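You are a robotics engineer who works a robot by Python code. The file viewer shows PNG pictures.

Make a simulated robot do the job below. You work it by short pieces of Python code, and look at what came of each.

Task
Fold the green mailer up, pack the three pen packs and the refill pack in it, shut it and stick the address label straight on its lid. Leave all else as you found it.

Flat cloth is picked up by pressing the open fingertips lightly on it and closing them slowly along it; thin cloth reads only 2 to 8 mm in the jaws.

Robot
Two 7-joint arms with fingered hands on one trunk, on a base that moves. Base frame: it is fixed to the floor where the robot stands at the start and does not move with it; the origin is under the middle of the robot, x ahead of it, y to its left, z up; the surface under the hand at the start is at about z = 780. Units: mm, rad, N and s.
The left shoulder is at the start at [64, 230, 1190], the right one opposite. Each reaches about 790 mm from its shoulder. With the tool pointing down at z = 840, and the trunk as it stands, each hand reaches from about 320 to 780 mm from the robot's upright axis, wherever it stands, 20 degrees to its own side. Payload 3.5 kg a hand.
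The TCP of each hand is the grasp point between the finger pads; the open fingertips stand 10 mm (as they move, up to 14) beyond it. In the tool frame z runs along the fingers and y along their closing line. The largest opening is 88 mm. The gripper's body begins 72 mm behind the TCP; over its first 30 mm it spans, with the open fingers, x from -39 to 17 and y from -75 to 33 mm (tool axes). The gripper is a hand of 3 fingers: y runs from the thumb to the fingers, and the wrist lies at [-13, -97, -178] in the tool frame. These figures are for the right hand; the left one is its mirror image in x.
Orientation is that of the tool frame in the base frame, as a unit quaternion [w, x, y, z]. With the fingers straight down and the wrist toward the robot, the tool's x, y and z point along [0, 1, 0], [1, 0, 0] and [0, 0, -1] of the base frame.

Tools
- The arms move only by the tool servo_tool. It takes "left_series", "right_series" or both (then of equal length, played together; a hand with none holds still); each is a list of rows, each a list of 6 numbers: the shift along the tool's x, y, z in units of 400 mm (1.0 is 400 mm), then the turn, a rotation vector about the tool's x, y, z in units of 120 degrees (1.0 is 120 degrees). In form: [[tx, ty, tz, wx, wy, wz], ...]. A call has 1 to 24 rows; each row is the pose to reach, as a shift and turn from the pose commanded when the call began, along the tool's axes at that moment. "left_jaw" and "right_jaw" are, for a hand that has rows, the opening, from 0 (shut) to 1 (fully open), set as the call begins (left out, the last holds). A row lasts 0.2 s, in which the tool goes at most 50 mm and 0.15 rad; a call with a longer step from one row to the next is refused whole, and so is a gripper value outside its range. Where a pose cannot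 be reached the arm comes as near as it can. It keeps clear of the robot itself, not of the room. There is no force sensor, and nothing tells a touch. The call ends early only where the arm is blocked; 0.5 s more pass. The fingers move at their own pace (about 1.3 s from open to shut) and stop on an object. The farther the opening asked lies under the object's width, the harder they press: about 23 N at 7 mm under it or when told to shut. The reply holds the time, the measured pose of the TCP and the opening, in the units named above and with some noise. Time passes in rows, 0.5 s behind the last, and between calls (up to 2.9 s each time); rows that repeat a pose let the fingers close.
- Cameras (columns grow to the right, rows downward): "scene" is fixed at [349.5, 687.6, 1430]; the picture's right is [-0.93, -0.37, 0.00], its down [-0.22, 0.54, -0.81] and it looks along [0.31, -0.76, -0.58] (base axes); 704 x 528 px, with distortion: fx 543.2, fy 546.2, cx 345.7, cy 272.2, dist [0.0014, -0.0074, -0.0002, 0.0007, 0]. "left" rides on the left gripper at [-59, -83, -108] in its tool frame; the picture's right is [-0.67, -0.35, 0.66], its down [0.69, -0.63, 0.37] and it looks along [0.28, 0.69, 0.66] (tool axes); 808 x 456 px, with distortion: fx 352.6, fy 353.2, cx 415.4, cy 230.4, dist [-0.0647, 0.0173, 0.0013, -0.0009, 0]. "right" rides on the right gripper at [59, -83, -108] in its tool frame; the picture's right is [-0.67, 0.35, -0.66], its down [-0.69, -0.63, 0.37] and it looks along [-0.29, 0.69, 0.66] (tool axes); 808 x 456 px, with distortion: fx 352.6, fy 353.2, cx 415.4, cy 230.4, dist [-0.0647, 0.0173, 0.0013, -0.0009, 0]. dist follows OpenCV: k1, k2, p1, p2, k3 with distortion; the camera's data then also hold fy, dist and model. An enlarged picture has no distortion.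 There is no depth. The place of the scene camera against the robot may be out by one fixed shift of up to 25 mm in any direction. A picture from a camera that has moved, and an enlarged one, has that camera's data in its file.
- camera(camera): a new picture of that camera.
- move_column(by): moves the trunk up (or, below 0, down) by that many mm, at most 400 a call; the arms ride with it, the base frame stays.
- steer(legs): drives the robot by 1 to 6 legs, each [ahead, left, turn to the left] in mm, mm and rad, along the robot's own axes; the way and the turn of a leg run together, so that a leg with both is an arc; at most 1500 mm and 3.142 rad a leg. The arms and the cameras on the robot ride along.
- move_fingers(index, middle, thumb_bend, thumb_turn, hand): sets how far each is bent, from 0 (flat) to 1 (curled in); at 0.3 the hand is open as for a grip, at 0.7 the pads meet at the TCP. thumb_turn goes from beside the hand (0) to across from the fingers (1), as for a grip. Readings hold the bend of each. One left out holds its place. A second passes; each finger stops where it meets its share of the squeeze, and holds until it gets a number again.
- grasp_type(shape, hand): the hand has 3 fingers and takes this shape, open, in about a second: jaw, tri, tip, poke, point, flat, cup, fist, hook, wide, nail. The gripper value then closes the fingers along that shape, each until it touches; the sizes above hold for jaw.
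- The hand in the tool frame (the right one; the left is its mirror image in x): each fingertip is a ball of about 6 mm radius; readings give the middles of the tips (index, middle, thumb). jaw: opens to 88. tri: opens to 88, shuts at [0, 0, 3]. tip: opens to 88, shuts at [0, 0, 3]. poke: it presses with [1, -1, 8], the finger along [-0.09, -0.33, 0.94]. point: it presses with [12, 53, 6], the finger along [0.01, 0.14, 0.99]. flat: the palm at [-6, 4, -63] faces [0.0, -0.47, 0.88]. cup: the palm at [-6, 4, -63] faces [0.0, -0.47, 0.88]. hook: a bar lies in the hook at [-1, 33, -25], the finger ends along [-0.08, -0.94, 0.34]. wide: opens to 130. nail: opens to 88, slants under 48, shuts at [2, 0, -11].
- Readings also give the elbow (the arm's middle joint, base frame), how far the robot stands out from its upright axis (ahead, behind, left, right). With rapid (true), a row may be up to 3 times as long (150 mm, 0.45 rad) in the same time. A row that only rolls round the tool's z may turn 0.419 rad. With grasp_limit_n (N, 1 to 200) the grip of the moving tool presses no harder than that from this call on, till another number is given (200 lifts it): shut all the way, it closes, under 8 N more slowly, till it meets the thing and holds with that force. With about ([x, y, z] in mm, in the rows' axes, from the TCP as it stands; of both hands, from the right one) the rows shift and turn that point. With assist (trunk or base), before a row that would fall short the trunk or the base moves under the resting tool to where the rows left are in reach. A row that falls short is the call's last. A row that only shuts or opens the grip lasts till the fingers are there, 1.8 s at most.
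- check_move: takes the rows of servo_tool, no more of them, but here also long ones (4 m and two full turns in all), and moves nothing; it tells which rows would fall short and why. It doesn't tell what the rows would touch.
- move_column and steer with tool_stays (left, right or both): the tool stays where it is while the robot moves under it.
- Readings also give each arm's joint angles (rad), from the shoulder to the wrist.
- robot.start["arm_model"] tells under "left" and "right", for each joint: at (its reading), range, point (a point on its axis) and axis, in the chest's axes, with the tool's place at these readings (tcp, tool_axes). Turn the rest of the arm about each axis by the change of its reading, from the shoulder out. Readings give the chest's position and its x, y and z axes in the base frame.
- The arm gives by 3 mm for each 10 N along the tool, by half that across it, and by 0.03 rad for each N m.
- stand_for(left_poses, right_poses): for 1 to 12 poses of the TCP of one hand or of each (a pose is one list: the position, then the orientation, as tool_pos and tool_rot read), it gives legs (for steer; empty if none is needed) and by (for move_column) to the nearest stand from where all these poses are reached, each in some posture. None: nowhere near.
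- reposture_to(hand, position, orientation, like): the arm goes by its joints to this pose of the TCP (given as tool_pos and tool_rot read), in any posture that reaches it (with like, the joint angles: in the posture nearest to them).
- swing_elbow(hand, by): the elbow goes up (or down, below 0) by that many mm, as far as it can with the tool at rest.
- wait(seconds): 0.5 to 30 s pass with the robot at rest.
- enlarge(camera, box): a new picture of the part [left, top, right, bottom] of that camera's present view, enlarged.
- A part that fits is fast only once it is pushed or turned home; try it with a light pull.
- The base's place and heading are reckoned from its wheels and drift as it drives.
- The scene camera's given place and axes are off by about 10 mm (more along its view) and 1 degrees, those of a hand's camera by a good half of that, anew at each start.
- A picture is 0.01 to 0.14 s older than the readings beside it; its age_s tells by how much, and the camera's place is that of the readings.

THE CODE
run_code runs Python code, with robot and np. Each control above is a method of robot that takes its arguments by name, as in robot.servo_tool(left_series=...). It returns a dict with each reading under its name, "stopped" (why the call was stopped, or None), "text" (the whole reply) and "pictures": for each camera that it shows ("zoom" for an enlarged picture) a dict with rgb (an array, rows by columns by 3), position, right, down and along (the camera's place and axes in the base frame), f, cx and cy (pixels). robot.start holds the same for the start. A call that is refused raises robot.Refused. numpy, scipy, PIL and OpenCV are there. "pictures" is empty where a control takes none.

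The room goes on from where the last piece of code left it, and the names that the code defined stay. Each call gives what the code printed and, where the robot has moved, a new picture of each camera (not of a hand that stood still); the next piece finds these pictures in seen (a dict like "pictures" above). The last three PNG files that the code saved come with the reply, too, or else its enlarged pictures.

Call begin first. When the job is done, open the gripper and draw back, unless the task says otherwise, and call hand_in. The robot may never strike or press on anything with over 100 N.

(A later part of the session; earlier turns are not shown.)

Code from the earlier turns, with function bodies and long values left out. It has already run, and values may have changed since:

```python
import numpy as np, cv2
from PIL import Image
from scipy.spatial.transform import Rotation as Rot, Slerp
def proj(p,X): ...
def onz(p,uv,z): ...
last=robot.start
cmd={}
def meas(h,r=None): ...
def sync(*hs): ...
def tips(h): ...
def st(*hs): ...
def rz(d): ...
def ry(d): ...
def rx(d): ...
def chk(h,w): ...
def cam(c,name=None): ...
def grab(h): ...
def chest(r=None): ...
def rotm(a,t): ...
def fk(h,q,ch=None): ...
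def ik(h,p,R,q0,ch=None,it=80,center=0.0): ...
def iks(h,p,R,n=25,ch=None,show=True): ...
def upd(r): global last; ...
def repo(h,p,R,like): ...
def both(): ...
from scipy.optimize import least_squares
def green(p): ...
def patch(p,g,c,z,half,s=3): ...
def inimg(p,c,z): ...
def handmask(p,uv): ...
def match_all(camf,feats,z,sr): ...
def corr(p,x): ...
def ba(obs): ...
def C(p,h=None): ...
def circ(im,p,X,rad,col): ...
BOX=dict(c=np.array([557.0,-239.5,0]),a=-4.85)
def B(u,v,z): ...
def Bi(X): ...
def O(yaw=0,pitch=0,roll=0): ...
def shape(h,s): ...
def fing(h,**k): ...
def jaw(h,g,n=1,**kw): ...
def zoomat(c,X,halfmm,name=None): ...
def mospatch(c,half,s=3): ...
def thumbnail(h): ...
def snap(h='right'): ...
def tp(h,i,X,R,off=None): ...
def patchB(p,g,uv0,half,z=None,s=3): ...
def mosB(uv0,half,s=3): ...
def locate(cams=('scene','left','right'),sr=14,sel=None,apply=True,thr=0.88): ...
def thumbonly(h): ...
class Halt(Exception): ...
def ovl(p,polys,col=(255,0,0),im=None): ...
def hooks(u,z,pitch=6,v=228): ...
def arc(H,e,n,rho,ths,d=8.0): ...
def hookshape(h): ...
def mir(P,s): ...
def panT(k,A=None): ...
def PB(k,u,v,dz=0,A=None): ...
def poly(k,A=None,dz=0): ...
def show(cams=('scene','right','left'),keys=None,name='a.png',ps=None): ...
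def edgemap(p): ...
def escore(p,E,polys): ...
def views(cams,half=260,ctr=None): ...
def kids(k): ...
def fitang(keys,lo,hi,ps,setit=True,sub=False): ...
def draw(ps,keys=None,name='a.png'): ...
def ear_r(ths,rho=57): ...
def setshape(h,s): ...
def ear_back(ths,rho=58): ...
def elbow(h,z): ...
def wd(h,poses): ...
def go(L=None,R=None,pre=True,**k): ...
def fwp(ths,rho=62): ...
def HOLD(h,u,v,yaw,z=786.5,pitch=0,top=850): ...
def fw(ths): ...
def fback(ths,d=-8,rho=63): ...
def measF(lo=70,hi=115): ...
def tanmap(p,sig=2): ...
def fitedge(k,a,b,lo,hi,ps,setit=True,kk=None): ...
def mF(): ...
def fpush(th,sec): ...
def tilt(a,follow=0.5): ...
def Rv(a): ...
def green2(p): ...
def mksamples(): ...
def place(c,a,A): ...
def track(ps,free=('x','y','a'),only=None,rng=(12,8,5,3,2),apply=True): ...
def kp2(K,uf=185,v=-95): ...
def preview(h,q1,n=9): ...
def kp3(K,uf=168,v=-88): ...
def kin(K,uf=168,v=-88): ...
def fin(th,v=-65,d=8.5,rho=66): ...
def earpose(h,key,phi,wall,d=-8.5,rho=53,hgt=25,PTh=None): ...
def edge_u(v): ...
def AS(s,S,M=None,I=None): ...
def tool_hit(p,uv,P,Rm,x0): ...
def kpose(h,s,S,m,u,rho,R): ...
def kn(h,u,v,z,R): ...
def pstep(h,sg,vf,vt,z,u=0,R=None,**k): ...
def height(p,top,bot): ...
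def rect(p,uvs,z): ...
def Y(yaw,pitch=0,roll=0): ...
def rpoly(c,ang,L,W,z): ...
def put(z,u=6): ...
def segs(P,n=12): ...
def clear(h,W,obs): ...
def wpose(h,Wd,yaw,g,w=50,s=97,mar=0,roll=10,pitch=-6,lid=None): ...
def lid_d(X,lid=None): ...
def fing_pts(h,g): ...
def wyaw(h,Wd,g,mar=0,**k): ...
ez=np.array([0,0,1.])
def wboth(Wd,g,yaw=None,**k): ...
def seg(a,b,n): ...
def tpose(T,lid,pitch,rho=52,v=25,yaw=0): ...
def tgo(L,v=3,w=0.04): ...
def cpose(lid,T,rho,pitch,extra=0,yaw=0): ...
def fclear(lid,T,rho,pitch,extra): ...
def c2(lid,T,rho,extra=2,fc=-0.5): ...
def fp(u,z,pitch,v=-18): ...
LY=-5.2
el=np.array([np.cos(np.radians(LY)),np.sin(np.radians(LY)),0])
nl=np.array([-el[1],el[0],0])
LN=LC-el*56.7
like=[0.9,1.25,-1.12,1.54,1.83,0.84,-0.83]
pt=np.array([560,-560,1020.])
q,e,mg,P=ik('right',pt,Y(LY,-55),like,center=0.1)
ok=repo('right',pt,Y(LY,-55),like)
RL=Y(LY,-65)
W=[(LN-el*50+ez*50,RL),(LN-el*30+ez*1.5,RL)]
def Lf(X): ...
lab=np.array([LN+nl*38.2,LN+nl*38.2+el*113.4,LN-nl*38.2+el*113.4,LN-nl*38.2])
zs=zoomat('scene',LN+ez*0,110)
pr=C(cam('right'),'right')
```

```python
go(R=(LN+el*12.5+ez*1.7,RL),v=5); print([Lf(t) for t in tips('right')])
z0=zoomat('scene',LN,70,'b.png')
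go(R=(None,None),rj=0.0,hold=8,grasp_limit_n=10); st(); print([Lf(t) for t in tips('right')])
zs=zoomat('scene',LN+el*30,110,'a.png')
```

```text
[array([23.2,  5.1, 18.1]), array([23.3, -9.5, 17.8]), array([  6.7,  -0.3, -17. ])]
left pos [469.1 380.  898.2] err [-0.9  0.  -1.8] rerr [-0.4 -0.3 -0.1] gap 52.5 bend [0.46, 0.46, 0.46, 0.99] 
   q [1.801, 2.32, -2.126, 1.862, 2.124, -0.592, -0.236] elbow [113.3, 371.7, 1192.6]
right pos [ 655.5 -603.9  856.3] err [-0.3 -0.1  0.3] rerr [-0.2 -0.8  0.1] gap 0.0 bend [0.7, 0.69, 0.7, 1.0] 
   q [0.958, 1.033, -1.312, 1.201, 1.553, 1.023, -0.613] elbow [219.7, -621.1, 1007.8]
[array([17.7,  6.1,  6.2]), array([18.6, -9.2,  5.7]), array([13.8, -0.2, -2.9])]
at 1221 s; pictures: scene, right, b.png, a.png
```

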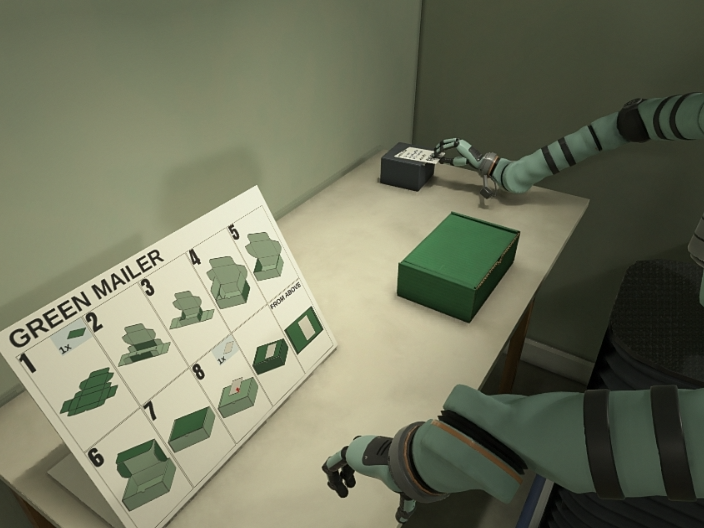

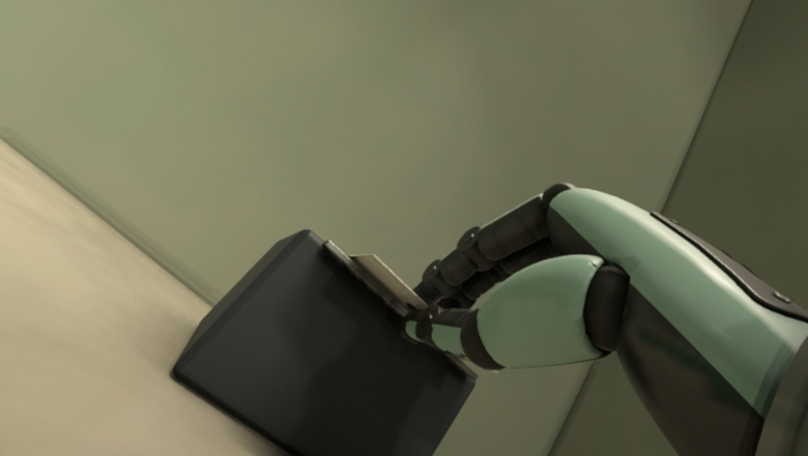

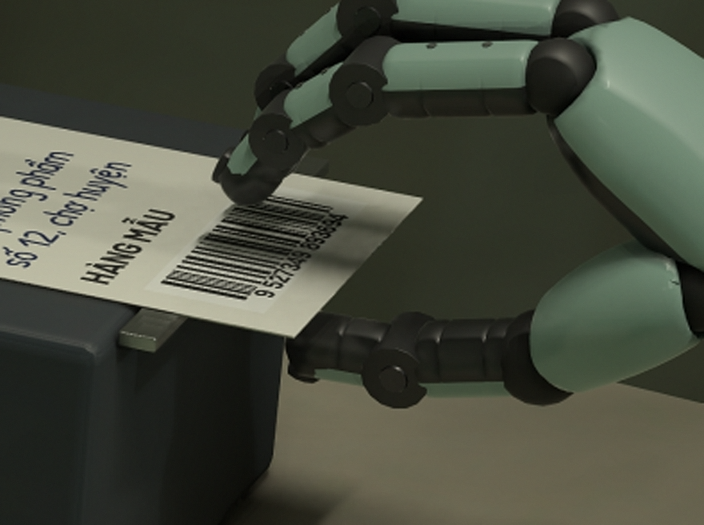

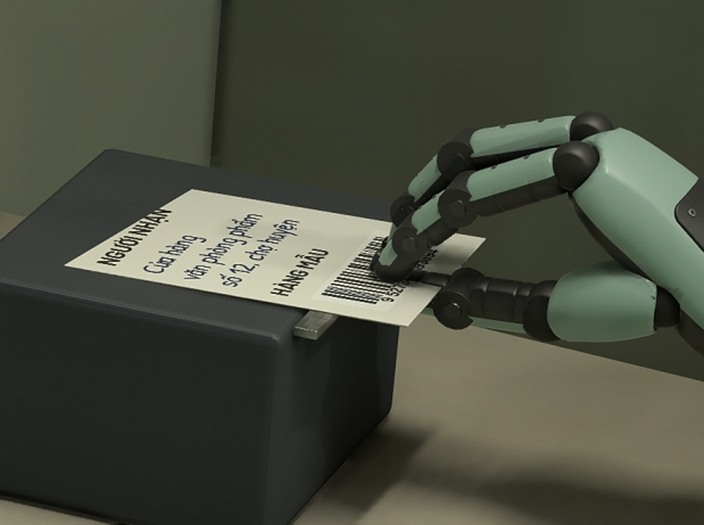

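```python
p,R=cmd['right']
go(R=(p-el*6+ez*12,R),v=1.5); st()
zs=zoomat('scene',LN+el*30,110,'b.png')
go(R=(p-el*16+ez*35,R),v=2); st()
zs=zoomat('scene',LN+el*30+ez*10,110,'a.png')
```

```text
left pos [469.1 380.  898.3] err [-0.9  0.  -1.7] rerr [-0.4 -0.3 -0.1] gap 52.5 bend [0.46, 0.46, 0.46, 0.99] 
   q [1.801, 2.321, -2.126, 1.862, 2.124, -0.592, -0.236] elbow [113.3, 371.7, 1192.6]
right pos [ 650.8 -604.1  868.8] err [ 1.  -0.8  0.8] rerr [-0.2 -0.6  0.1] gap 0.0 bend [0.71, 0.7, 0.7, 1.0] 
   q [0.953, 1.082, -1.295, 1.278, 1.592, 1.011, -0.651] elbow [210.1, -629.6, 1014.6]
left pos [469.1 380.  898.3] err [-0.9  0.  -1.7] rerr [-0.4 -0.3 -0.1] gap 52.5 bend [0.46, 0.46, 0.46, 0.99] 
   q [1.801, 2.321, -2.126, 1.862, 2.124, -0.592, -0.236] elbow [113.3, 371.7, 1192.6]
right pos [ 639.7 -602.1  891. ] err [-0.1  0.2  0. ] rerr [-0.1 -0.6  0.1] gap 0.0 bend [0.71, 0.7, 0.7, 1.0] 
   q [0.942, 1.161, -1.267, 1.405, 1.655, 1.0, -0.723] elbow [197.7, -643.7, 1030.5]
at 1226 s; pictures: scene, right, b.png, a.png
```

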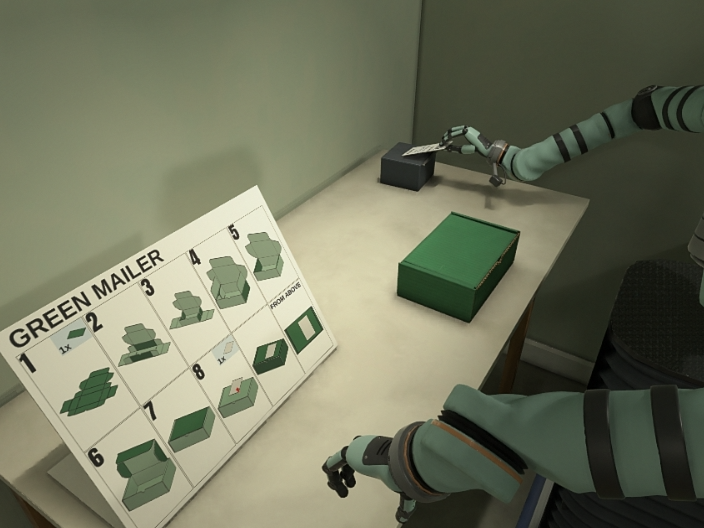

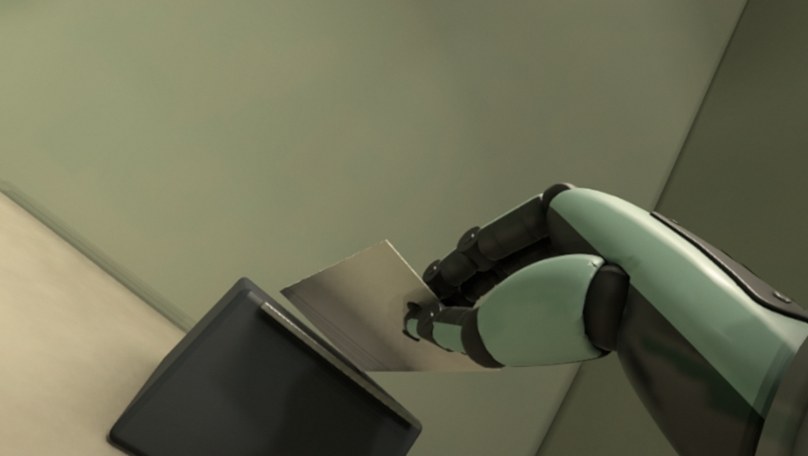

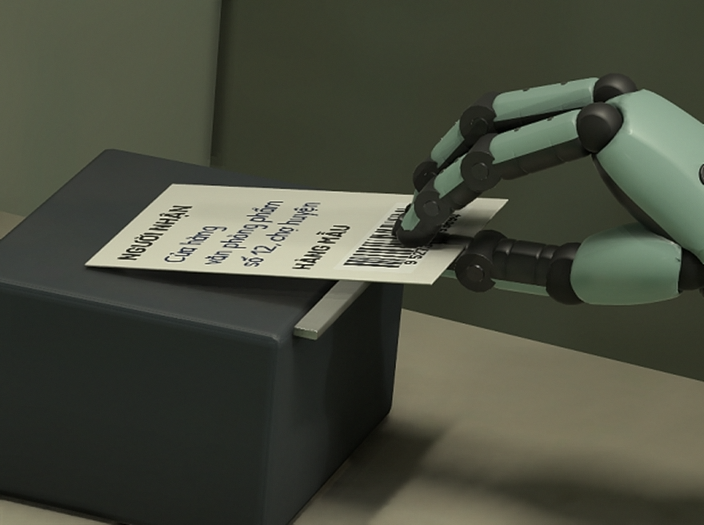

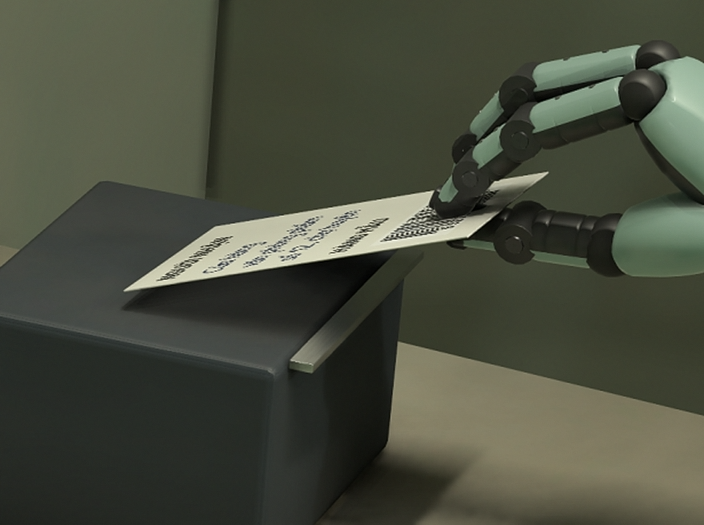

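```python
go(R=(p-el*30+ez*80,R),v=5)
go(R=(np.array([600,-580,960.]),Y(LY,-68)),v=8); st()
zs=zoomat('scene',meas('right')[0]+el*40-ez*15,110,'a.png'); zr=zoomat('right',meas('right')[0]+el*40-ez*15,90,'b.png')
```

```text
left pos [469.  380.  898.3] err [-1.   0.  -1.7] rerr [-0.4 -0.3 -0.1] gap 52.5 bend [0.46, 0.46, 0.46, 0.99] 
   q [1.801, 2.323, -2.121, 1.864, 2.126, -0.597, -0.234] elbow [114.0, 373.7, 1193.6]
right pos [ 600.5 -581.1  961.4] err [ 0.5 -1.1  1.4] rerr [-0.3 -0.1 -0.3] gap 0.0 bend [0.7, 0.7, 0.7, 1.0] 
   q [0.942, 1.363, -1.229, 1.766, 1.792, 1.1, -0.956] elbow [161.4, -664.7, 1073.0]
at 1230 s; pictures: scene, right, a.png, b.png
```

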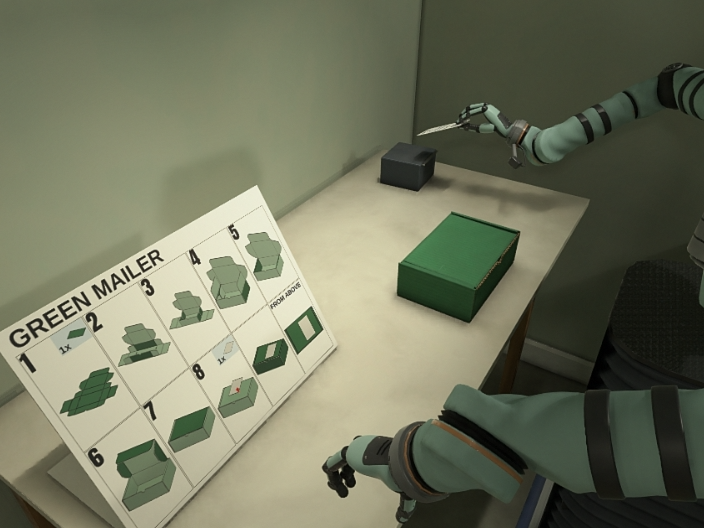

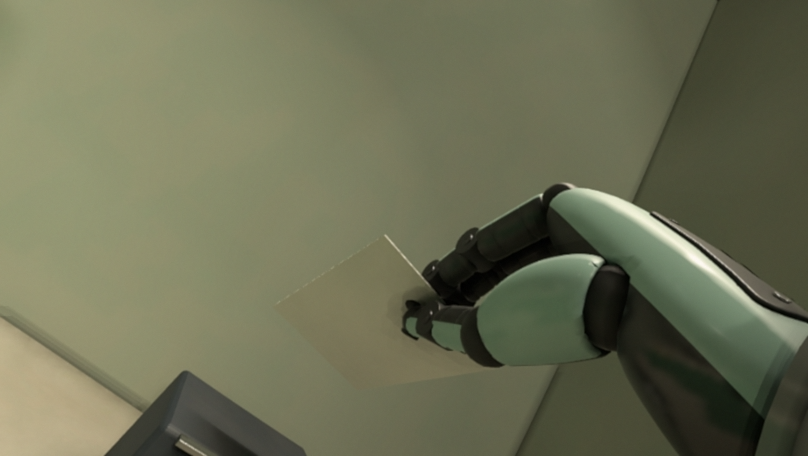

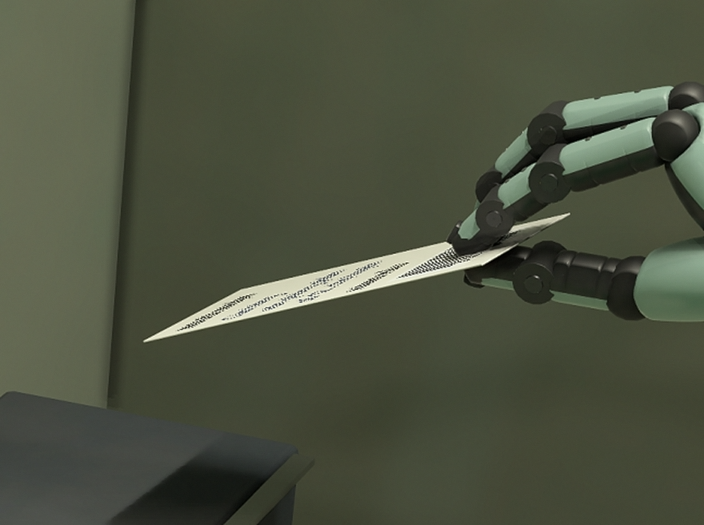

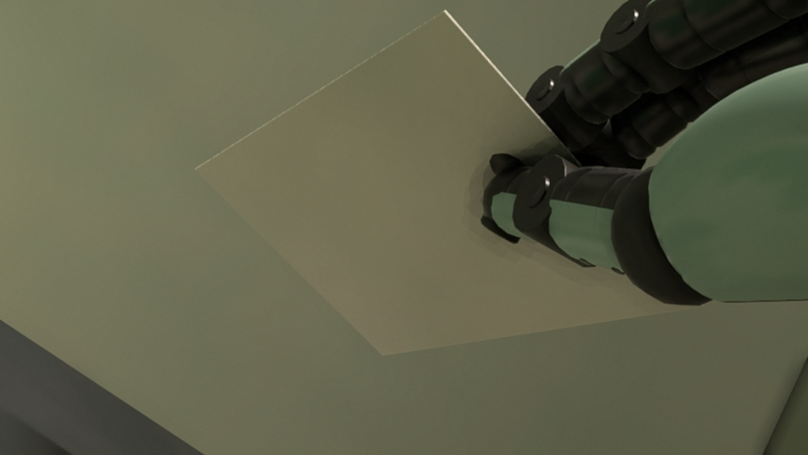

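```python
LM={'NL':(0,38.2,0),'FL':(113.4,38.2,0),'FR':(113.4,-38.2,0),'NR':(0,-38.2,0)}
def labfit(obs,x0):
    def X(x): return {k:Rot.from_euler('ZYX',x[3:],degrees=True).apply(v)+x[:3] for k,v in LM.items()}
    s=least_squares(lambda x:np.concatenate([(proj(p,X(x)[k])-np.array(uv))/p['f']*np.linalg.norm(X(x)[k]-p['position'])*w for p,k,uv,w in obs]),x0)
    print('label near-mid',s.x[:3].round(1),'yaw,pitch,roll',s.x[3:].round(1),'res',s.fun.round(1)); return s.x[:3],Rot.from_euler('ZYX',s.x[3:],degrees=True)
P,Rm=meas('right')
lp,lR=labfit([(zr,'NL',(445,11),1),(zr,'FL',(196,169),1),(zr,'FR',(383,354),1),(zs,'FL',(144,342),1),(zs,'FR',(243,288),1),(zs,'NR',(570,213),1),(zs,'NL',(484,264),0.5)],np.r_[P,LY,28,0])
lp2,lR2=labfit([(zr,'NL',(445,11),1),(zr,'FL',(196,169),1),(zr,'FR',(383,354),1),(zs,'FL',(144,342),.1),(zs,'FR',(243,288),.1),(zs,'NR',(570,213),.1)],np.r_[P,LY,28,0])
LT=(Rm.inv().apply(lp-P),Rm.inv()*lR); print(LT[0].round(1),Rm.inv().apply(lp2-P).round(1))
```

```text
label near-mid [ 587.3 -578.4  965.6] yaw,pitch,roll [-6.3 22.   6.5] res [-0.8  0.5 -1.4 -0.2 -0.5  1.   0.4 -1.6 -0.1 -0.8  0.6 -0.6  0.1 -0.3]
label near-mid [ 590.1 -579.8  967.6] yaw,pitch,roll [-6.3 22.7  6.4] res [-0.   0.1 -0.2 -0.2  0.2  0.2 -0.1 -0.3 -0.2 -0.2 -0.2 -0.4]
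[  1.4  -1.1 -14. ] [  0.3   1.9 -12.1]
at 1230 s; pictures: none, as the robot has not moved
```

```python
r=upd(robot.steer(legs=[[-40,110,0]])); print(r['stopped']); sync(); st()
print({k:v for k,v in last.items() if 'base' in k or 'head' in k or 'chest p' in k or 'robot' in k})
def labpose(u_far,v,zfar,pitch,yaw=0,roll=0):
    lR=rz(BOX['a']+yaw)*ry(pitch)*rx(roll); lp=B(u_far,v,zfar)-lR.apply([113.4,0,0]); R=lR*LT[1].inv(); return (lp-R.apply(LT[0]),R)
W=[labpose(57.7,-190,930,18),labpose(57.7,-19.5,905,16),labpose(57.7,-19.5,857,15)]
for w in W: print(Bi(w[0]).round(0))
print(wd('right',W),chk('right',W)[:300]); clear('right',W,[segs(np.array(poly('F')))])
WL=[(np.array([480,150,960.]),Y(-40,0)),(B(30,110,950),O(-75,-10)),(B(52,-19.5,866),O(-75,-10))]
print(wd('left',WL),chk('left',WL)[:300])
```

```text
None
left pos [450.2 493.9 897.7] err [0. 0. 0.] rerr [0. 0. 0.] gap 52.5 bend [0.46, 0.46, 0.46, 0.99] 
   q [1.796, 2.32, -2.115, 1.864, 2.119, -0.597, -0.225] elbow [96.4, 487.8, 1191.0]
right pos [ 579.8 -464.6  959.7] err [0. 0. 0.] rerr [0. 0. 0.] gap 0.0 bend [0.7, 0.7, 0.7, 1.0] 
   q [0.942, 1.363, -1.229, 1.766, 1.792, 1.1, -0.955] elbow [143.6, -551.5, 1073.7]
{'robot x, y, heading': [14.2, -20.4, -0.172], 'chest position': [37.6, -21.8, 1115.3]}
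[ -36. -191.  962.]
[-38. -21. 934.]
[-38. -21. 884.]
[286, 311, 351] every row is in reach
right fingertips at the last pose, as now bent (base frame): [[465.0, -220.0, 889.0], [462.0, -234.0, 888.0], [461.0, -225.0, 881.0]]
[ 430. -394.  962.] e 0.0 elb [  77. -564. 1087.] wr [ 231. -383.  927.] {'fore': [202], 'hand': [144], 'cam': [110], 'tcp': [137]}
[ 461. -226.  934.] e 0.0 elb [ 160. -480.  933.] wr [ 263. -215.  891.] {'fore': [162], 'hand': [92], 'cam': [93], 'tcp': [87]}
[ 461. -226.  884.] e 0.0 elb [ 151. -469.  915.] wr [ 263. -215.  838.] {'fore': [159], 'hand': [54], 'cam': [95], 'tcp': [48]}
[278, 457, 531] every row is in reach
left fingertips at the last pose, as now bent (base frame): [[545.0, -273.0, 868.0], [560.0, -273.0, 869.0], [546.0, -209.0, 858.0]]
at 1232 s; pictures: scene, right, left
```

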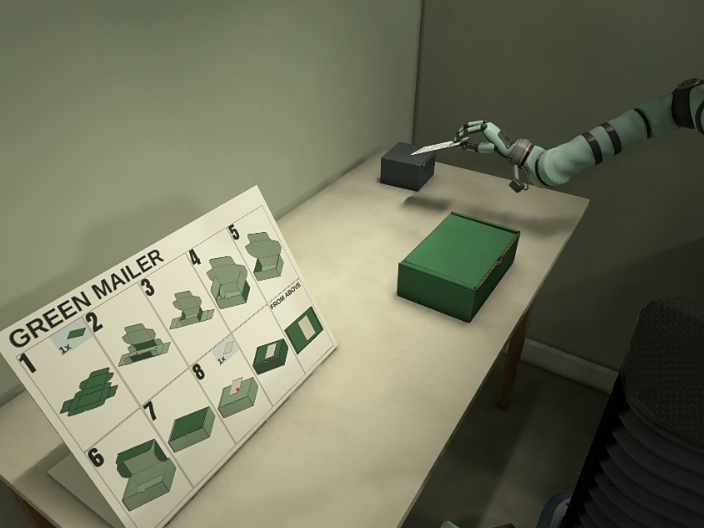

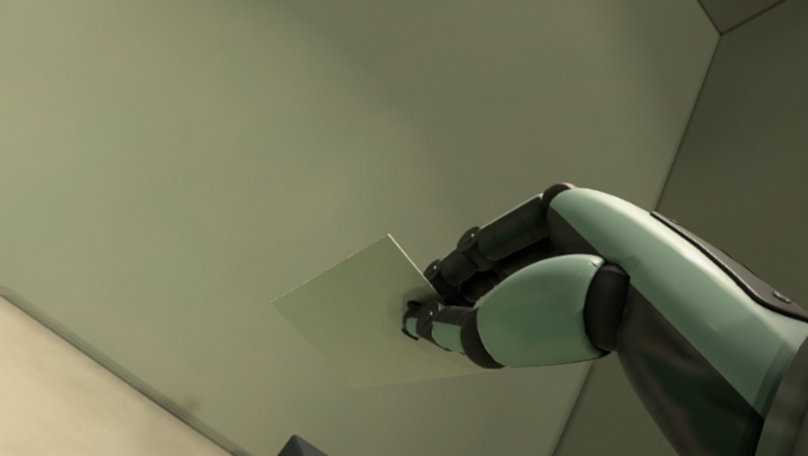

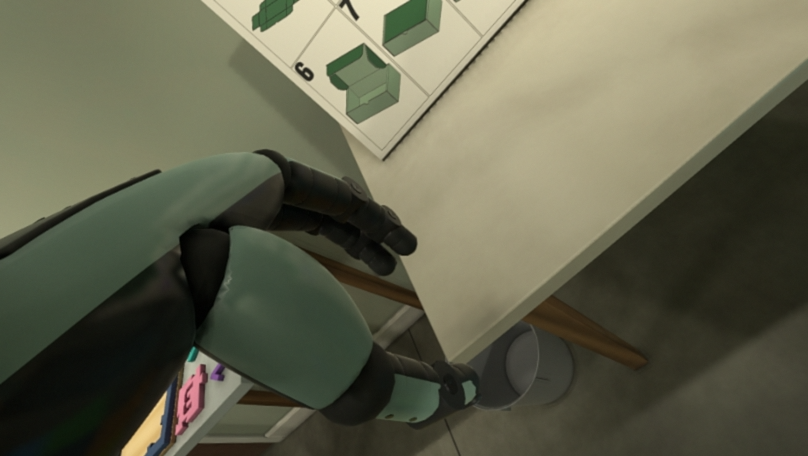

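```python
zb=zoomat('scene',B(0,0,850),160,'b.png')
W=[labpose(100,-190,925,18),labpose(57.7,-19.5,900,16),labpose(57.7,-19.5,877,15)]
go(R=W,v=12,w=0.06); st()
zs=zoomat('scene',B(0,0,850),160,'a.png'); zr=zoomat('right',B(10,-19,890),90,'c.png')
```

```text
left pos [450.2 494.2 897.4] err [ 0.   0.3 -0.3] rerr [0. 0. 0.] gap 52.5 bend [0.46, 0.46, 0.46, 0.99] 
   q [1.794, 2.321, -2.114, 1.866, 2.119, -0.599, -0.223] elbow [92.1, 488.4, 1192.5]
right pos [ 460.6 -224.2  905.4] err [-0.   1.5  1.4] rerr [-0.1 -0.2  0.3] gap 0.0 bend [0.7, 0.7, 0.7, 1.0] 
   q [0.642, 0.831, -1.244, 2.129, 1.318, 1.667, -1.99] elbow [152.9, -472.6, 917.4]
at 1238 s; pictures: scene, right, b.png, a.png, c.png
```

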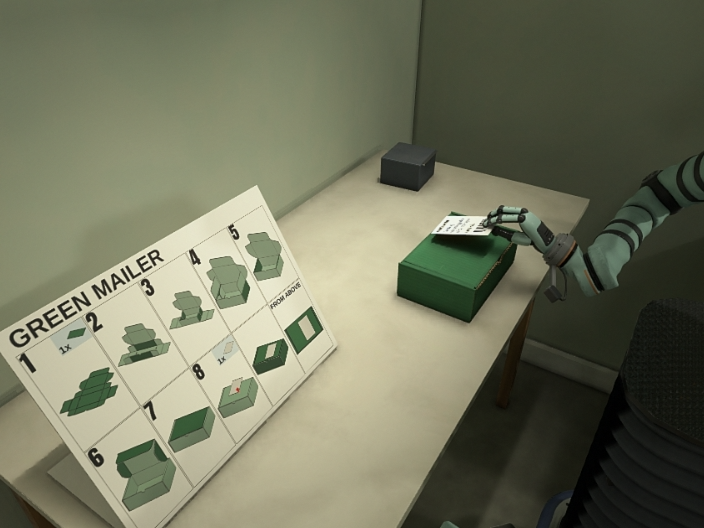

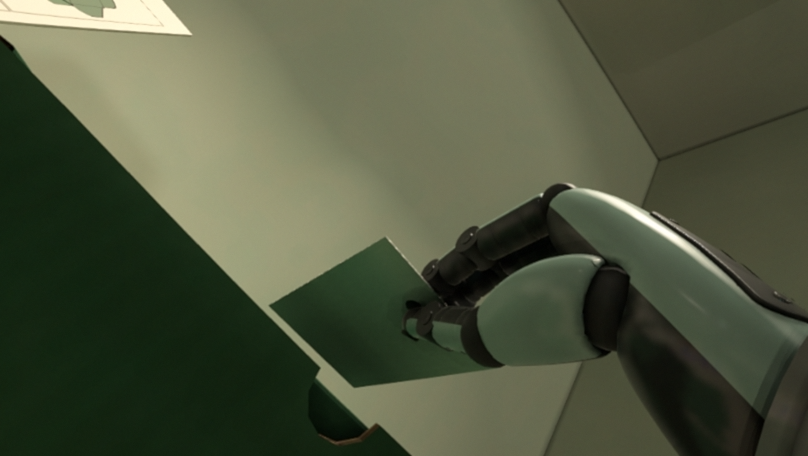

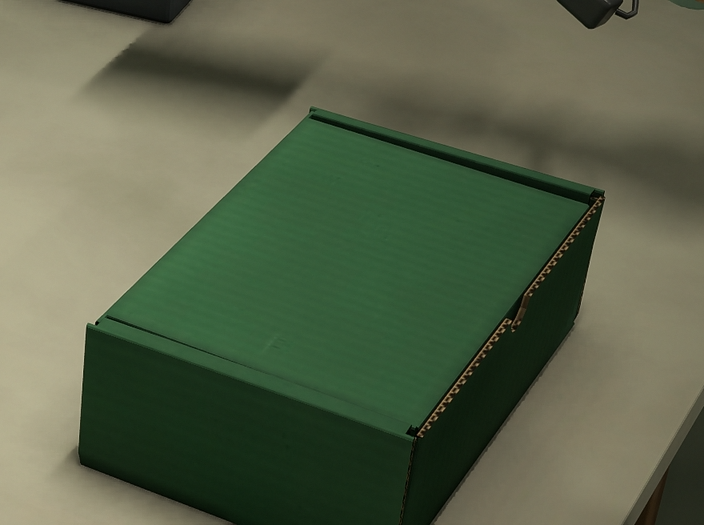

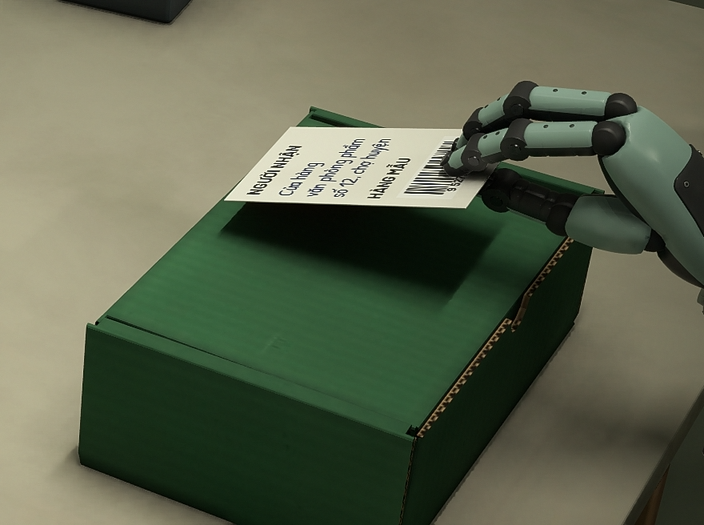

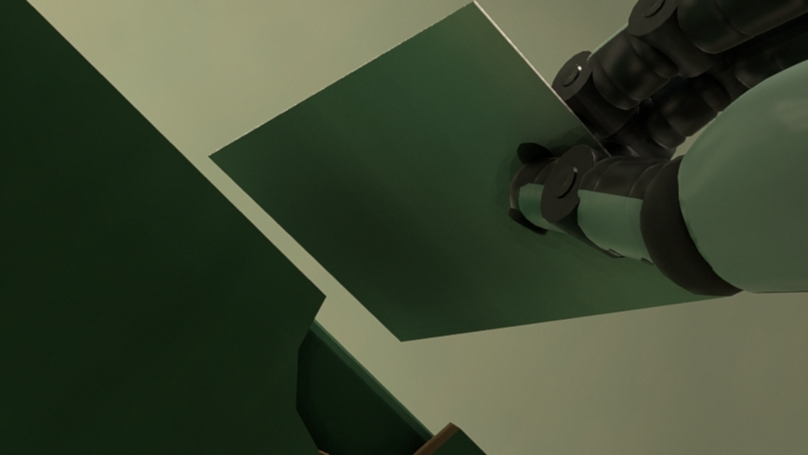

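```python
c,a=rect(zb,[(413,438),(87,325),(311,107),(604,192)],856.3); print(BOX)
print('notch by right cam',[Bi(onz(zr,uv,855.3)).round(1) for uv in ((325,297),(452,424))])
P,Rm=meas('right')
lp,lR=labfit([(zr,'NL',(474,1),1),(zr,'FL',(209,156),1),(zr,'FR',(401,341),1),(zs,'FL',(224,200),1),(zs,'FR',(291,127),1),(zs,'NL',(466,208),1)],np.r_[P,BOX['a'],15,0])
print([Bi(lp+lR.apply(v)).round(1) for v in LM.values()])
lp2,lR2=labfit([(zr,'NL',(474,1),1),(zr,'FL',(209,156),1),(zr,'FR',(401,341),1),(zs,'FL',(224,200),.1),(zs,'FR',(291,127),.1),(zs,'NL',(466,208),.1)],np.r_[P,BOX['a'],15,0])
print([Bi(lp2+lR2.apply(v)).round(1) for v in LM.values()])
go(L=[(np.array([500,200,950.]),Y(-45,0)),(B(50,100,930),O(-75,-10))],v=30,lj=0.0,grasp_limit_n=10)
st()
zl=zoomat('left',B(0,-19,870),150,'a.png')
```

```text
[[450.0, -83.0], [598.0, -111.0], [553.0, -339.0], [405.0, -310.0]] c [ 501.3 -210.7  856.3] L 150.5 W 231.6 ang -11.0 -101.2
{'c': array([ 501.8, -212.5,    0. ]), 'a': -10.7}
notch by right cam [array([-79.4,  11.6, 855.3]), array([-78.2,  -9.9, 855.3])]
label near-mid [ 448.6 -223.1  907.5] yaw,pitch,roll [-9.3 15.7 -0.9] res [-0.5  0.2 -0.5 -0.4 -0.1  0.3  0.5 -0.2  0.1 -0.4  0.  -0.4]
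[array([-51.4,  17.9, 906.9]), array([ 57.8,  20.6, 876.2]), array([ 60. , -55.8, 877.4]), array([-49.2, -58.5, 908.1])]
label near-mid [ 450.1 -223.9  908.9] yaw,pitch,roll [-9.3 16.3 -1.1] res [ 0.   0.  -0.1 -0.1  0.1  0.1 -0.  -0.1 -0.1 -0.1 -0.1 -0.2]
[array([-49.8,  17.3, 908.2]), array([ 59. ,  20. , 876.5]), array([ 61.3, -56.3, 877.9]), array([-47.5, -59. , 909.6])]
left pos [ 572.2 -122.9  929.5] err [ 2.7  0.6 -0.5] rerr [ 0.   0.1 -0.1] gap 0.1 bend [0.71, 0.72, 0.72, 1.0] 
   q [1.658, 0.794, -1.44, 1.45, 2.248, -0.756, -0.365] elbow [431.8, 253.4, 1135.0]
right pos [ 459.8 -225.9  904.5] err [-0.8 -0.2  0.5] rerr [-0.  -0.2  0.2] gap 0.0 bend [0.7, 0.7, 0.7, 1.0] 
   q [0.641, 0.833, -1.243, 2.136, 1.316, 1.667, -1.995] elbow [149.4, -475.5, 919.2]
at 1244 s; pictures: scene, left, a.png
```

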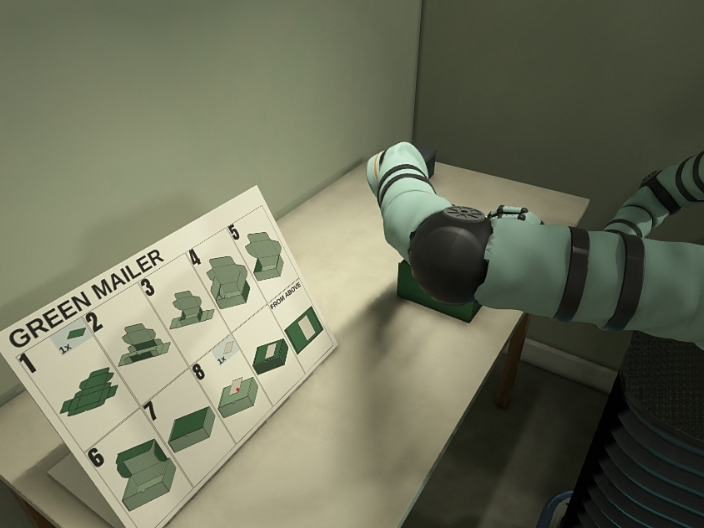

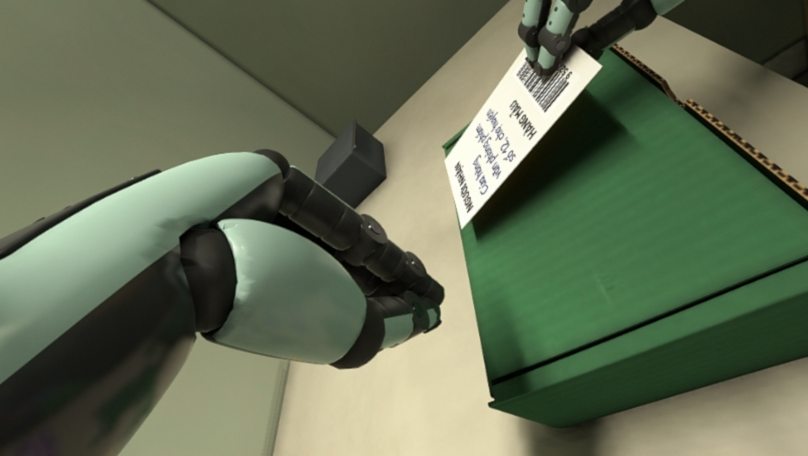

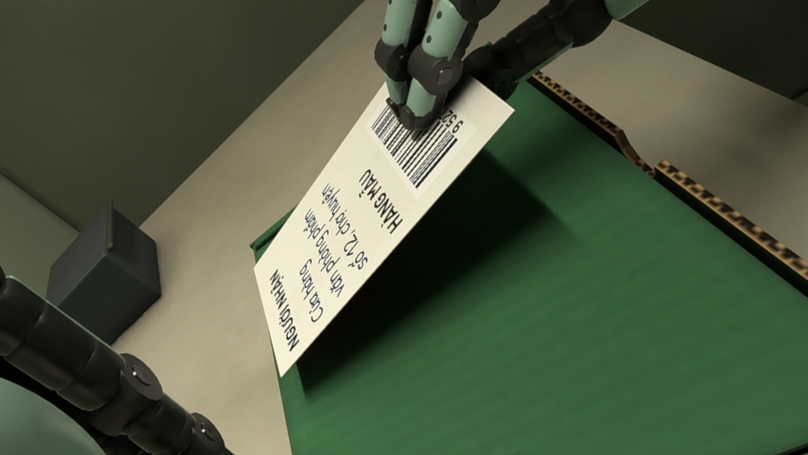

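```python
BOX['c'][:2]=[501.3,-210.7]; BOX['a']=-11.1; eu=B(1,0,0)-B(0,0,0); ev=B(0,1,0)-B(0,0,0)
cp,cR=cmd['right']; LT=(cR.inv().apply(lp+np.array([-0.8,-1.2,-0.7])-cp),cR.inv()*lR)
go(R=labpose(57.5,-19.5,861,14.5),v=2.5,w=0.02); st()
zl=zoomat('left',B(0,-19,860),110,'a.png'); pl=C(cam('left'),'left'); zr=zoomat('right',B(10,-19,880),90,'c.png')
Image.fromarray(pl['rgb']).save('b.png')
```

```text
left pos [ 572.5 -123.   929.2] err [ 3.   0.5 -0.8] rerr [ 0.   0.1 -0.1] gap 0.1 bend [0.71, 0.72, 0.72, 1.0] 
   q [1.658, 0.796, -1.44, 1.45, 2.246, -0.754, -0.365] elbow [431.8, 253.4, 1135.0]
right pos [ 457.1 -222.7  887.2] err [-1.9 -1.2  0.3] rerr [-0.  -0.2  0.4] gap 0.0 bend [0.7, 0.7, 0.7, 1.0] 
   q [0.599, 0.77, -1.241, 2.065, 1.23, 1.698, -1.986] elbow [144.5, -461.1, 899.9]
at 1246 s; pictures: scene, right, a.png, c.png, b.png
```

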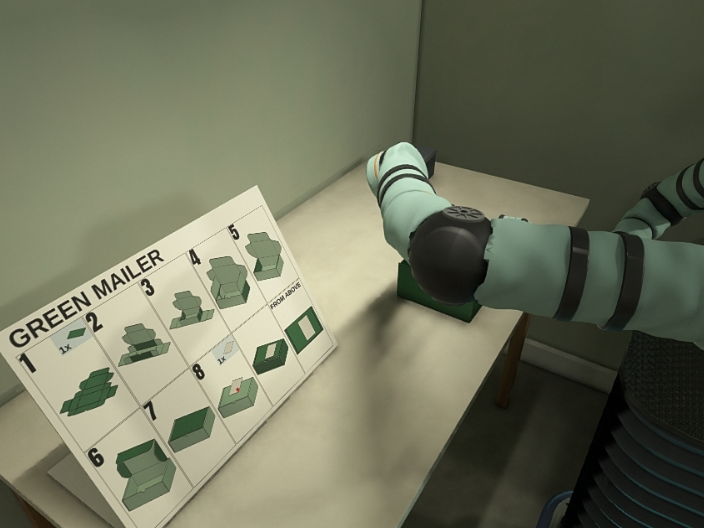

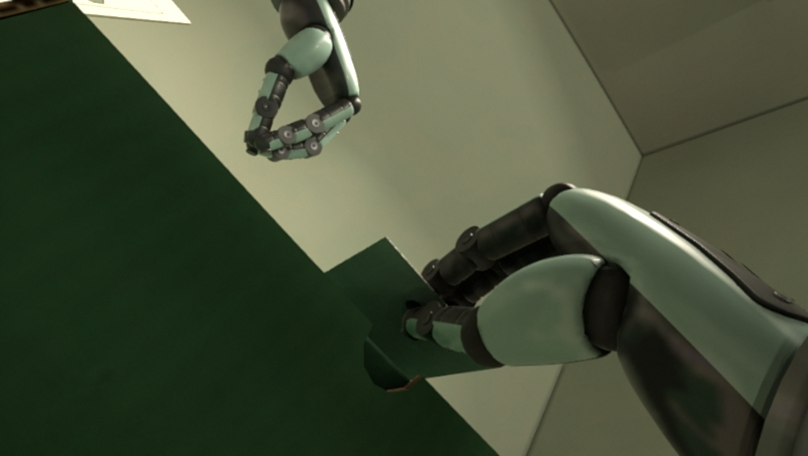

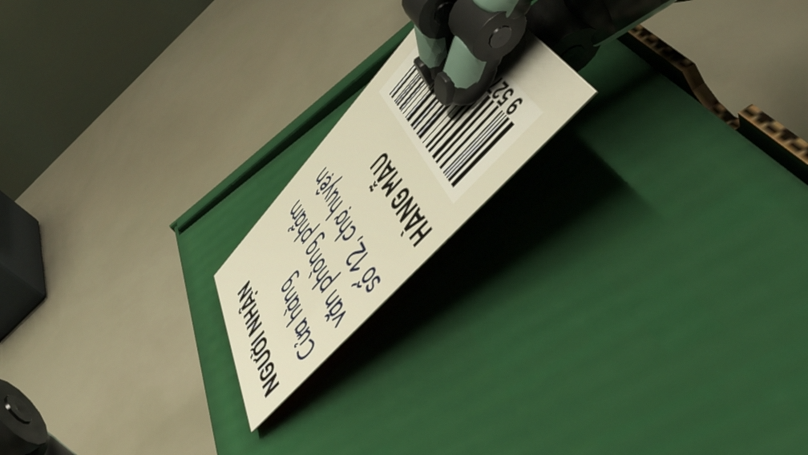

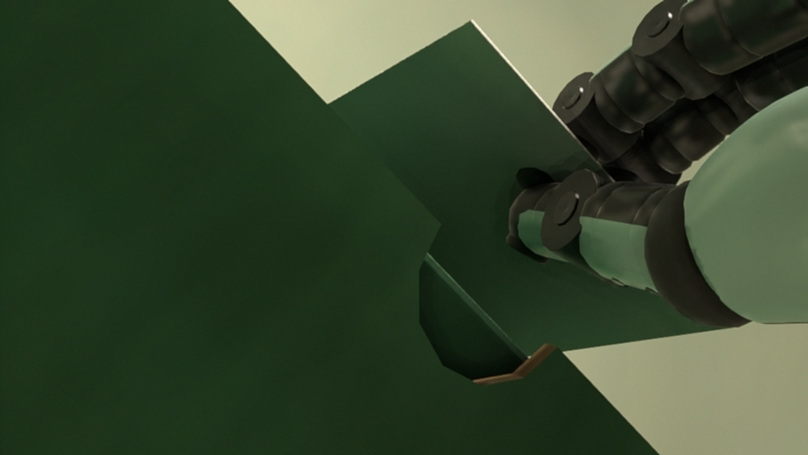

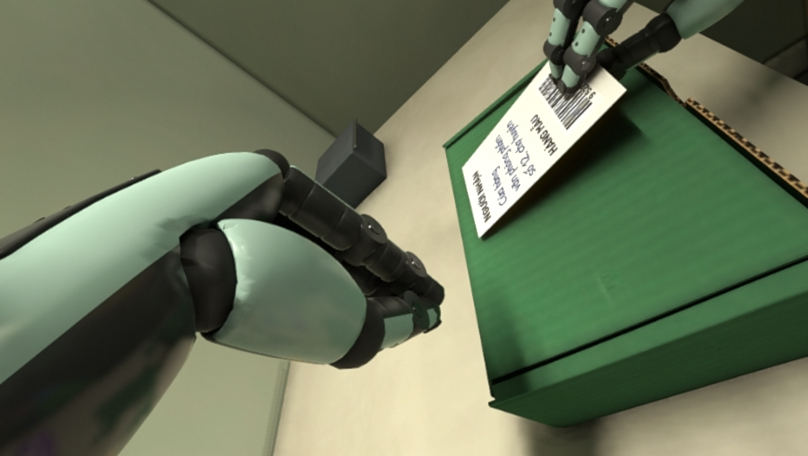

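```python
for zf in (859.5,861,862.5):
    A_,B_=Bi(onz(zl,(252,431),zf)),Bi(onz(zl,(214,275),zf)); print(zf,A_.round(1),B_.round(1),np.degrees(np.arctan2(A_[0]-B_[0],A_[1]-B_[1])).round(2),np.linalg.norm(A_-B_).round(1))
A_,B_=Bi(onz(pl,(490,385),857)),Bi(onz(pl,(445,149),857)); print('back edge',A_.round(1),B_.round(1),np.degrees(np.arctan2(A_[0]-B_[0],A_[1]-B_[1])).round(2))
A_,B_=Bi(onz(zl,(217,455),857)),Bi(onz(zl,(176,235),857)); print('back edge',A_.round(1),B_.round(1),np.degrees(np.arctan2(A_[0]-B_[0],A_[1]-B_[1])).round(2))
print('side corners',Bi(onz(pl,(489,404),856.5)).round(1),Bi(onz(pl,(443,146),856.5)).round(1))
```

```text
859.5 [ 58.4  16.7 859.5] [ 58.9 -60.8 859.5] -0.41 77.5
861 [ 57.5  18.2 861. ] [ 58.1 -58.5 861. ] -0.41 76.8
862.5 [ 56.7  19.8 862.5] [ 57.3 -56.2 862.5] -0.41 76.0
back edge [ 72.3 106.8 857. ] [  73.1 -106.8  857. ] -0.22
back edge [ 73.3  14.8 857. ] [  73.3 -105.6  857. ] 0.01
side corners [ 75.1 115.2 856.5] [  75.  -114.5  856.5]
at 1246 s; pictures: none, as the robot has not moved
```

```python
PKL=setshape('left','poke'); print(PKL)
go(R=labpose(57.5,-19.5,856.3,14.5),v=1,w=0.02)
z1=zoomat('left',B(0,-19,860),110,'b.png')
p,R=cmd['right']; print(Bi(p))
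Rn=Rot.from_rotvec(ev*np.radians(5.5))*R
pn=p-eu*1.8; pn[2]=873.0
go(R=[((p+pn)/2+eu*0.3,Rot.from_rotvec(ev*np.radians(2.5))*R),(pn,Rn)],v=1,w=0.01); st(); print([Bi(t).round(1) for t in tips('right')])
z2=zoomat('left',B(0,-19,860),110,'a.png'); zr=zoomat('right',B(-45,-19,865),50,'c.png')
for zz,uvs in ((z1,None),): pass
```

```text
[-1.4  0.2  3.1]
[-39.378 -18.772 882.175]
left pos [ 572.5 -123.   929.3] err [ 3.   0.5 -0.7] rerr [ 0.   0.1 -0.1] gap 0.1 bend [0.71, 0.93, 1.0, 1.0] 
   q [1.658, 0.796, -1.44, 1.45, 2.246, -0.754, -0.365] elbow [431.8, 253.4, 1135.0]
right pos [ 457.1 -220.9  873.3] err [-0.2  0.3  0.3] rerr [-0.1 -0.4 -0. ] gap 0.0 bend [0.7, 0.71, 0.7, 1.0] 
   q [0.592, 0.766, -1.239, 2.087, 1.325, 1.688, -2.019] elbow [143.7, -460.9, 898.4]
[array([-37.2, -13.3, 876.7]), array([-37.2, -28. , 876.6]), array([-39.2, -18.2, 869.6])]
at 1252 s; pictures: scene, right, b.png, a.png, c.png
```

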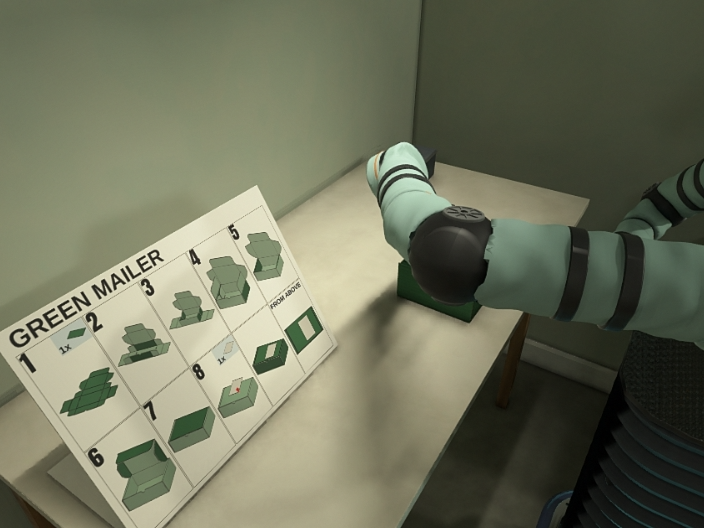

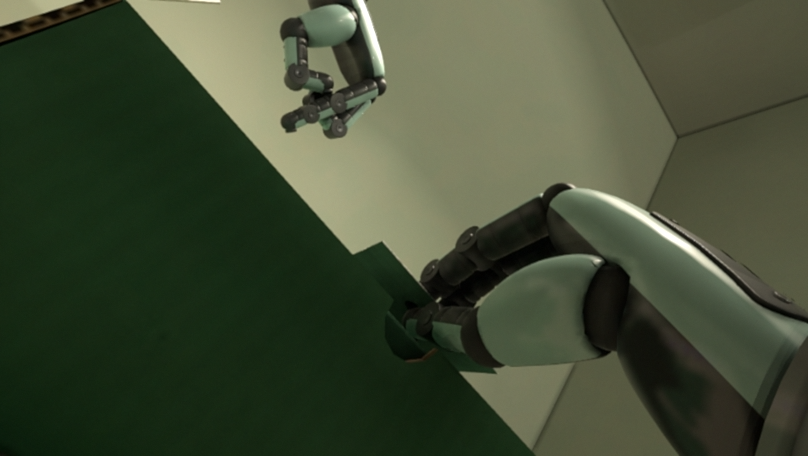

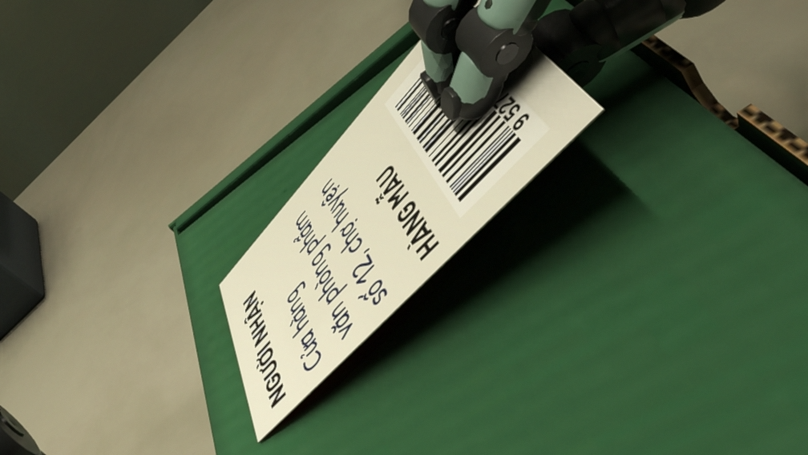

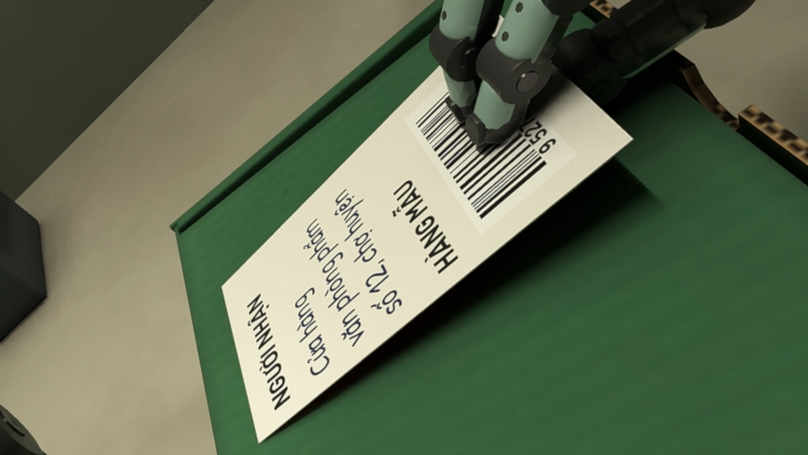

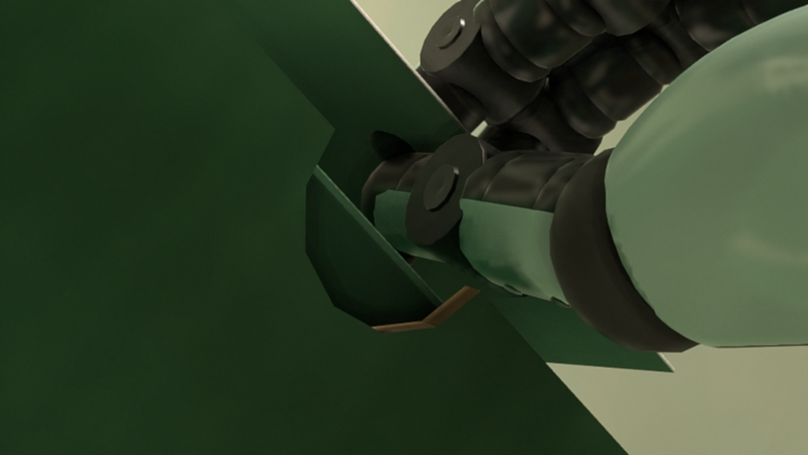

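```python
A_,B_=onz(z2,(259,442),857),onz(z2,(222,287),857); print(Bi(A_).round(1),Bi(B_).round(1))
go(R=(pn-ez*3-eu*0.4,Rn),v=1)
RP=O(-75,-10); tgt=(A_+B_)/2-eu*8; tgt[2]=875
go(L=tp('left',0,tgt+ez*25+ev*20,RP,PKL),v=15); go(L=tp('left',0,tgt,RP,PKL),v=6)
e=tips('left')[0]-tgt; print(e.round(1)); tgt2=tgt-np.array([e[0],e[1],e[2]]); 
tgt2[2]-=875-866; go(L=tp('left',0,tgt2,RP,PKL),v=2); print(Bi(tips('left')[0]).round(1))
z3=zoomat('left',B(45,-19,860),45,'b.png')
tgt2[2]-=4; go(L=tp('left',0,tgt2,RP,PKL),v=1); print(Bi(tips('left')[0]).round(1)); st()
z4=zoomat('left',B(45,-19,860),45,'c.png')
```

```text
[ 58.3  19.4 857. ] [ 58.3 -55.5 857. ]
[-1.3 -1.4  0.9]
[ 48.  -16.7 865.5]
[ 50.2 -17.5 863.4]
left pos [ 548.6 -236.7  866.4] err [-1.2 -0.9  2.3] rerr [ 0.   0.4 -0.1] gap 0.1 bend [0.71, 0.93, 1.0, 1.0] 
   q [1.639, 0.415, -1.485, 1.15, 2.133, -0.654, -0.339] elbow [434.6, 145.9, 1091.8]
right pos [ 455.4 -222.2  870.4] err [-1.5 -1.1  0.4] rerr [-0.1 -0.5 -0.1] gap 0.0 bend [0.7, 0.7, 0.7, 1.0] 
   q [0.6, 0.77, -1.258, 2.077, 1.316, 1.705, -2.009] elbow [144.1, -462.1, 897.5]
at 1260 s; pictures: scene, right, left, b.png, c.png
```

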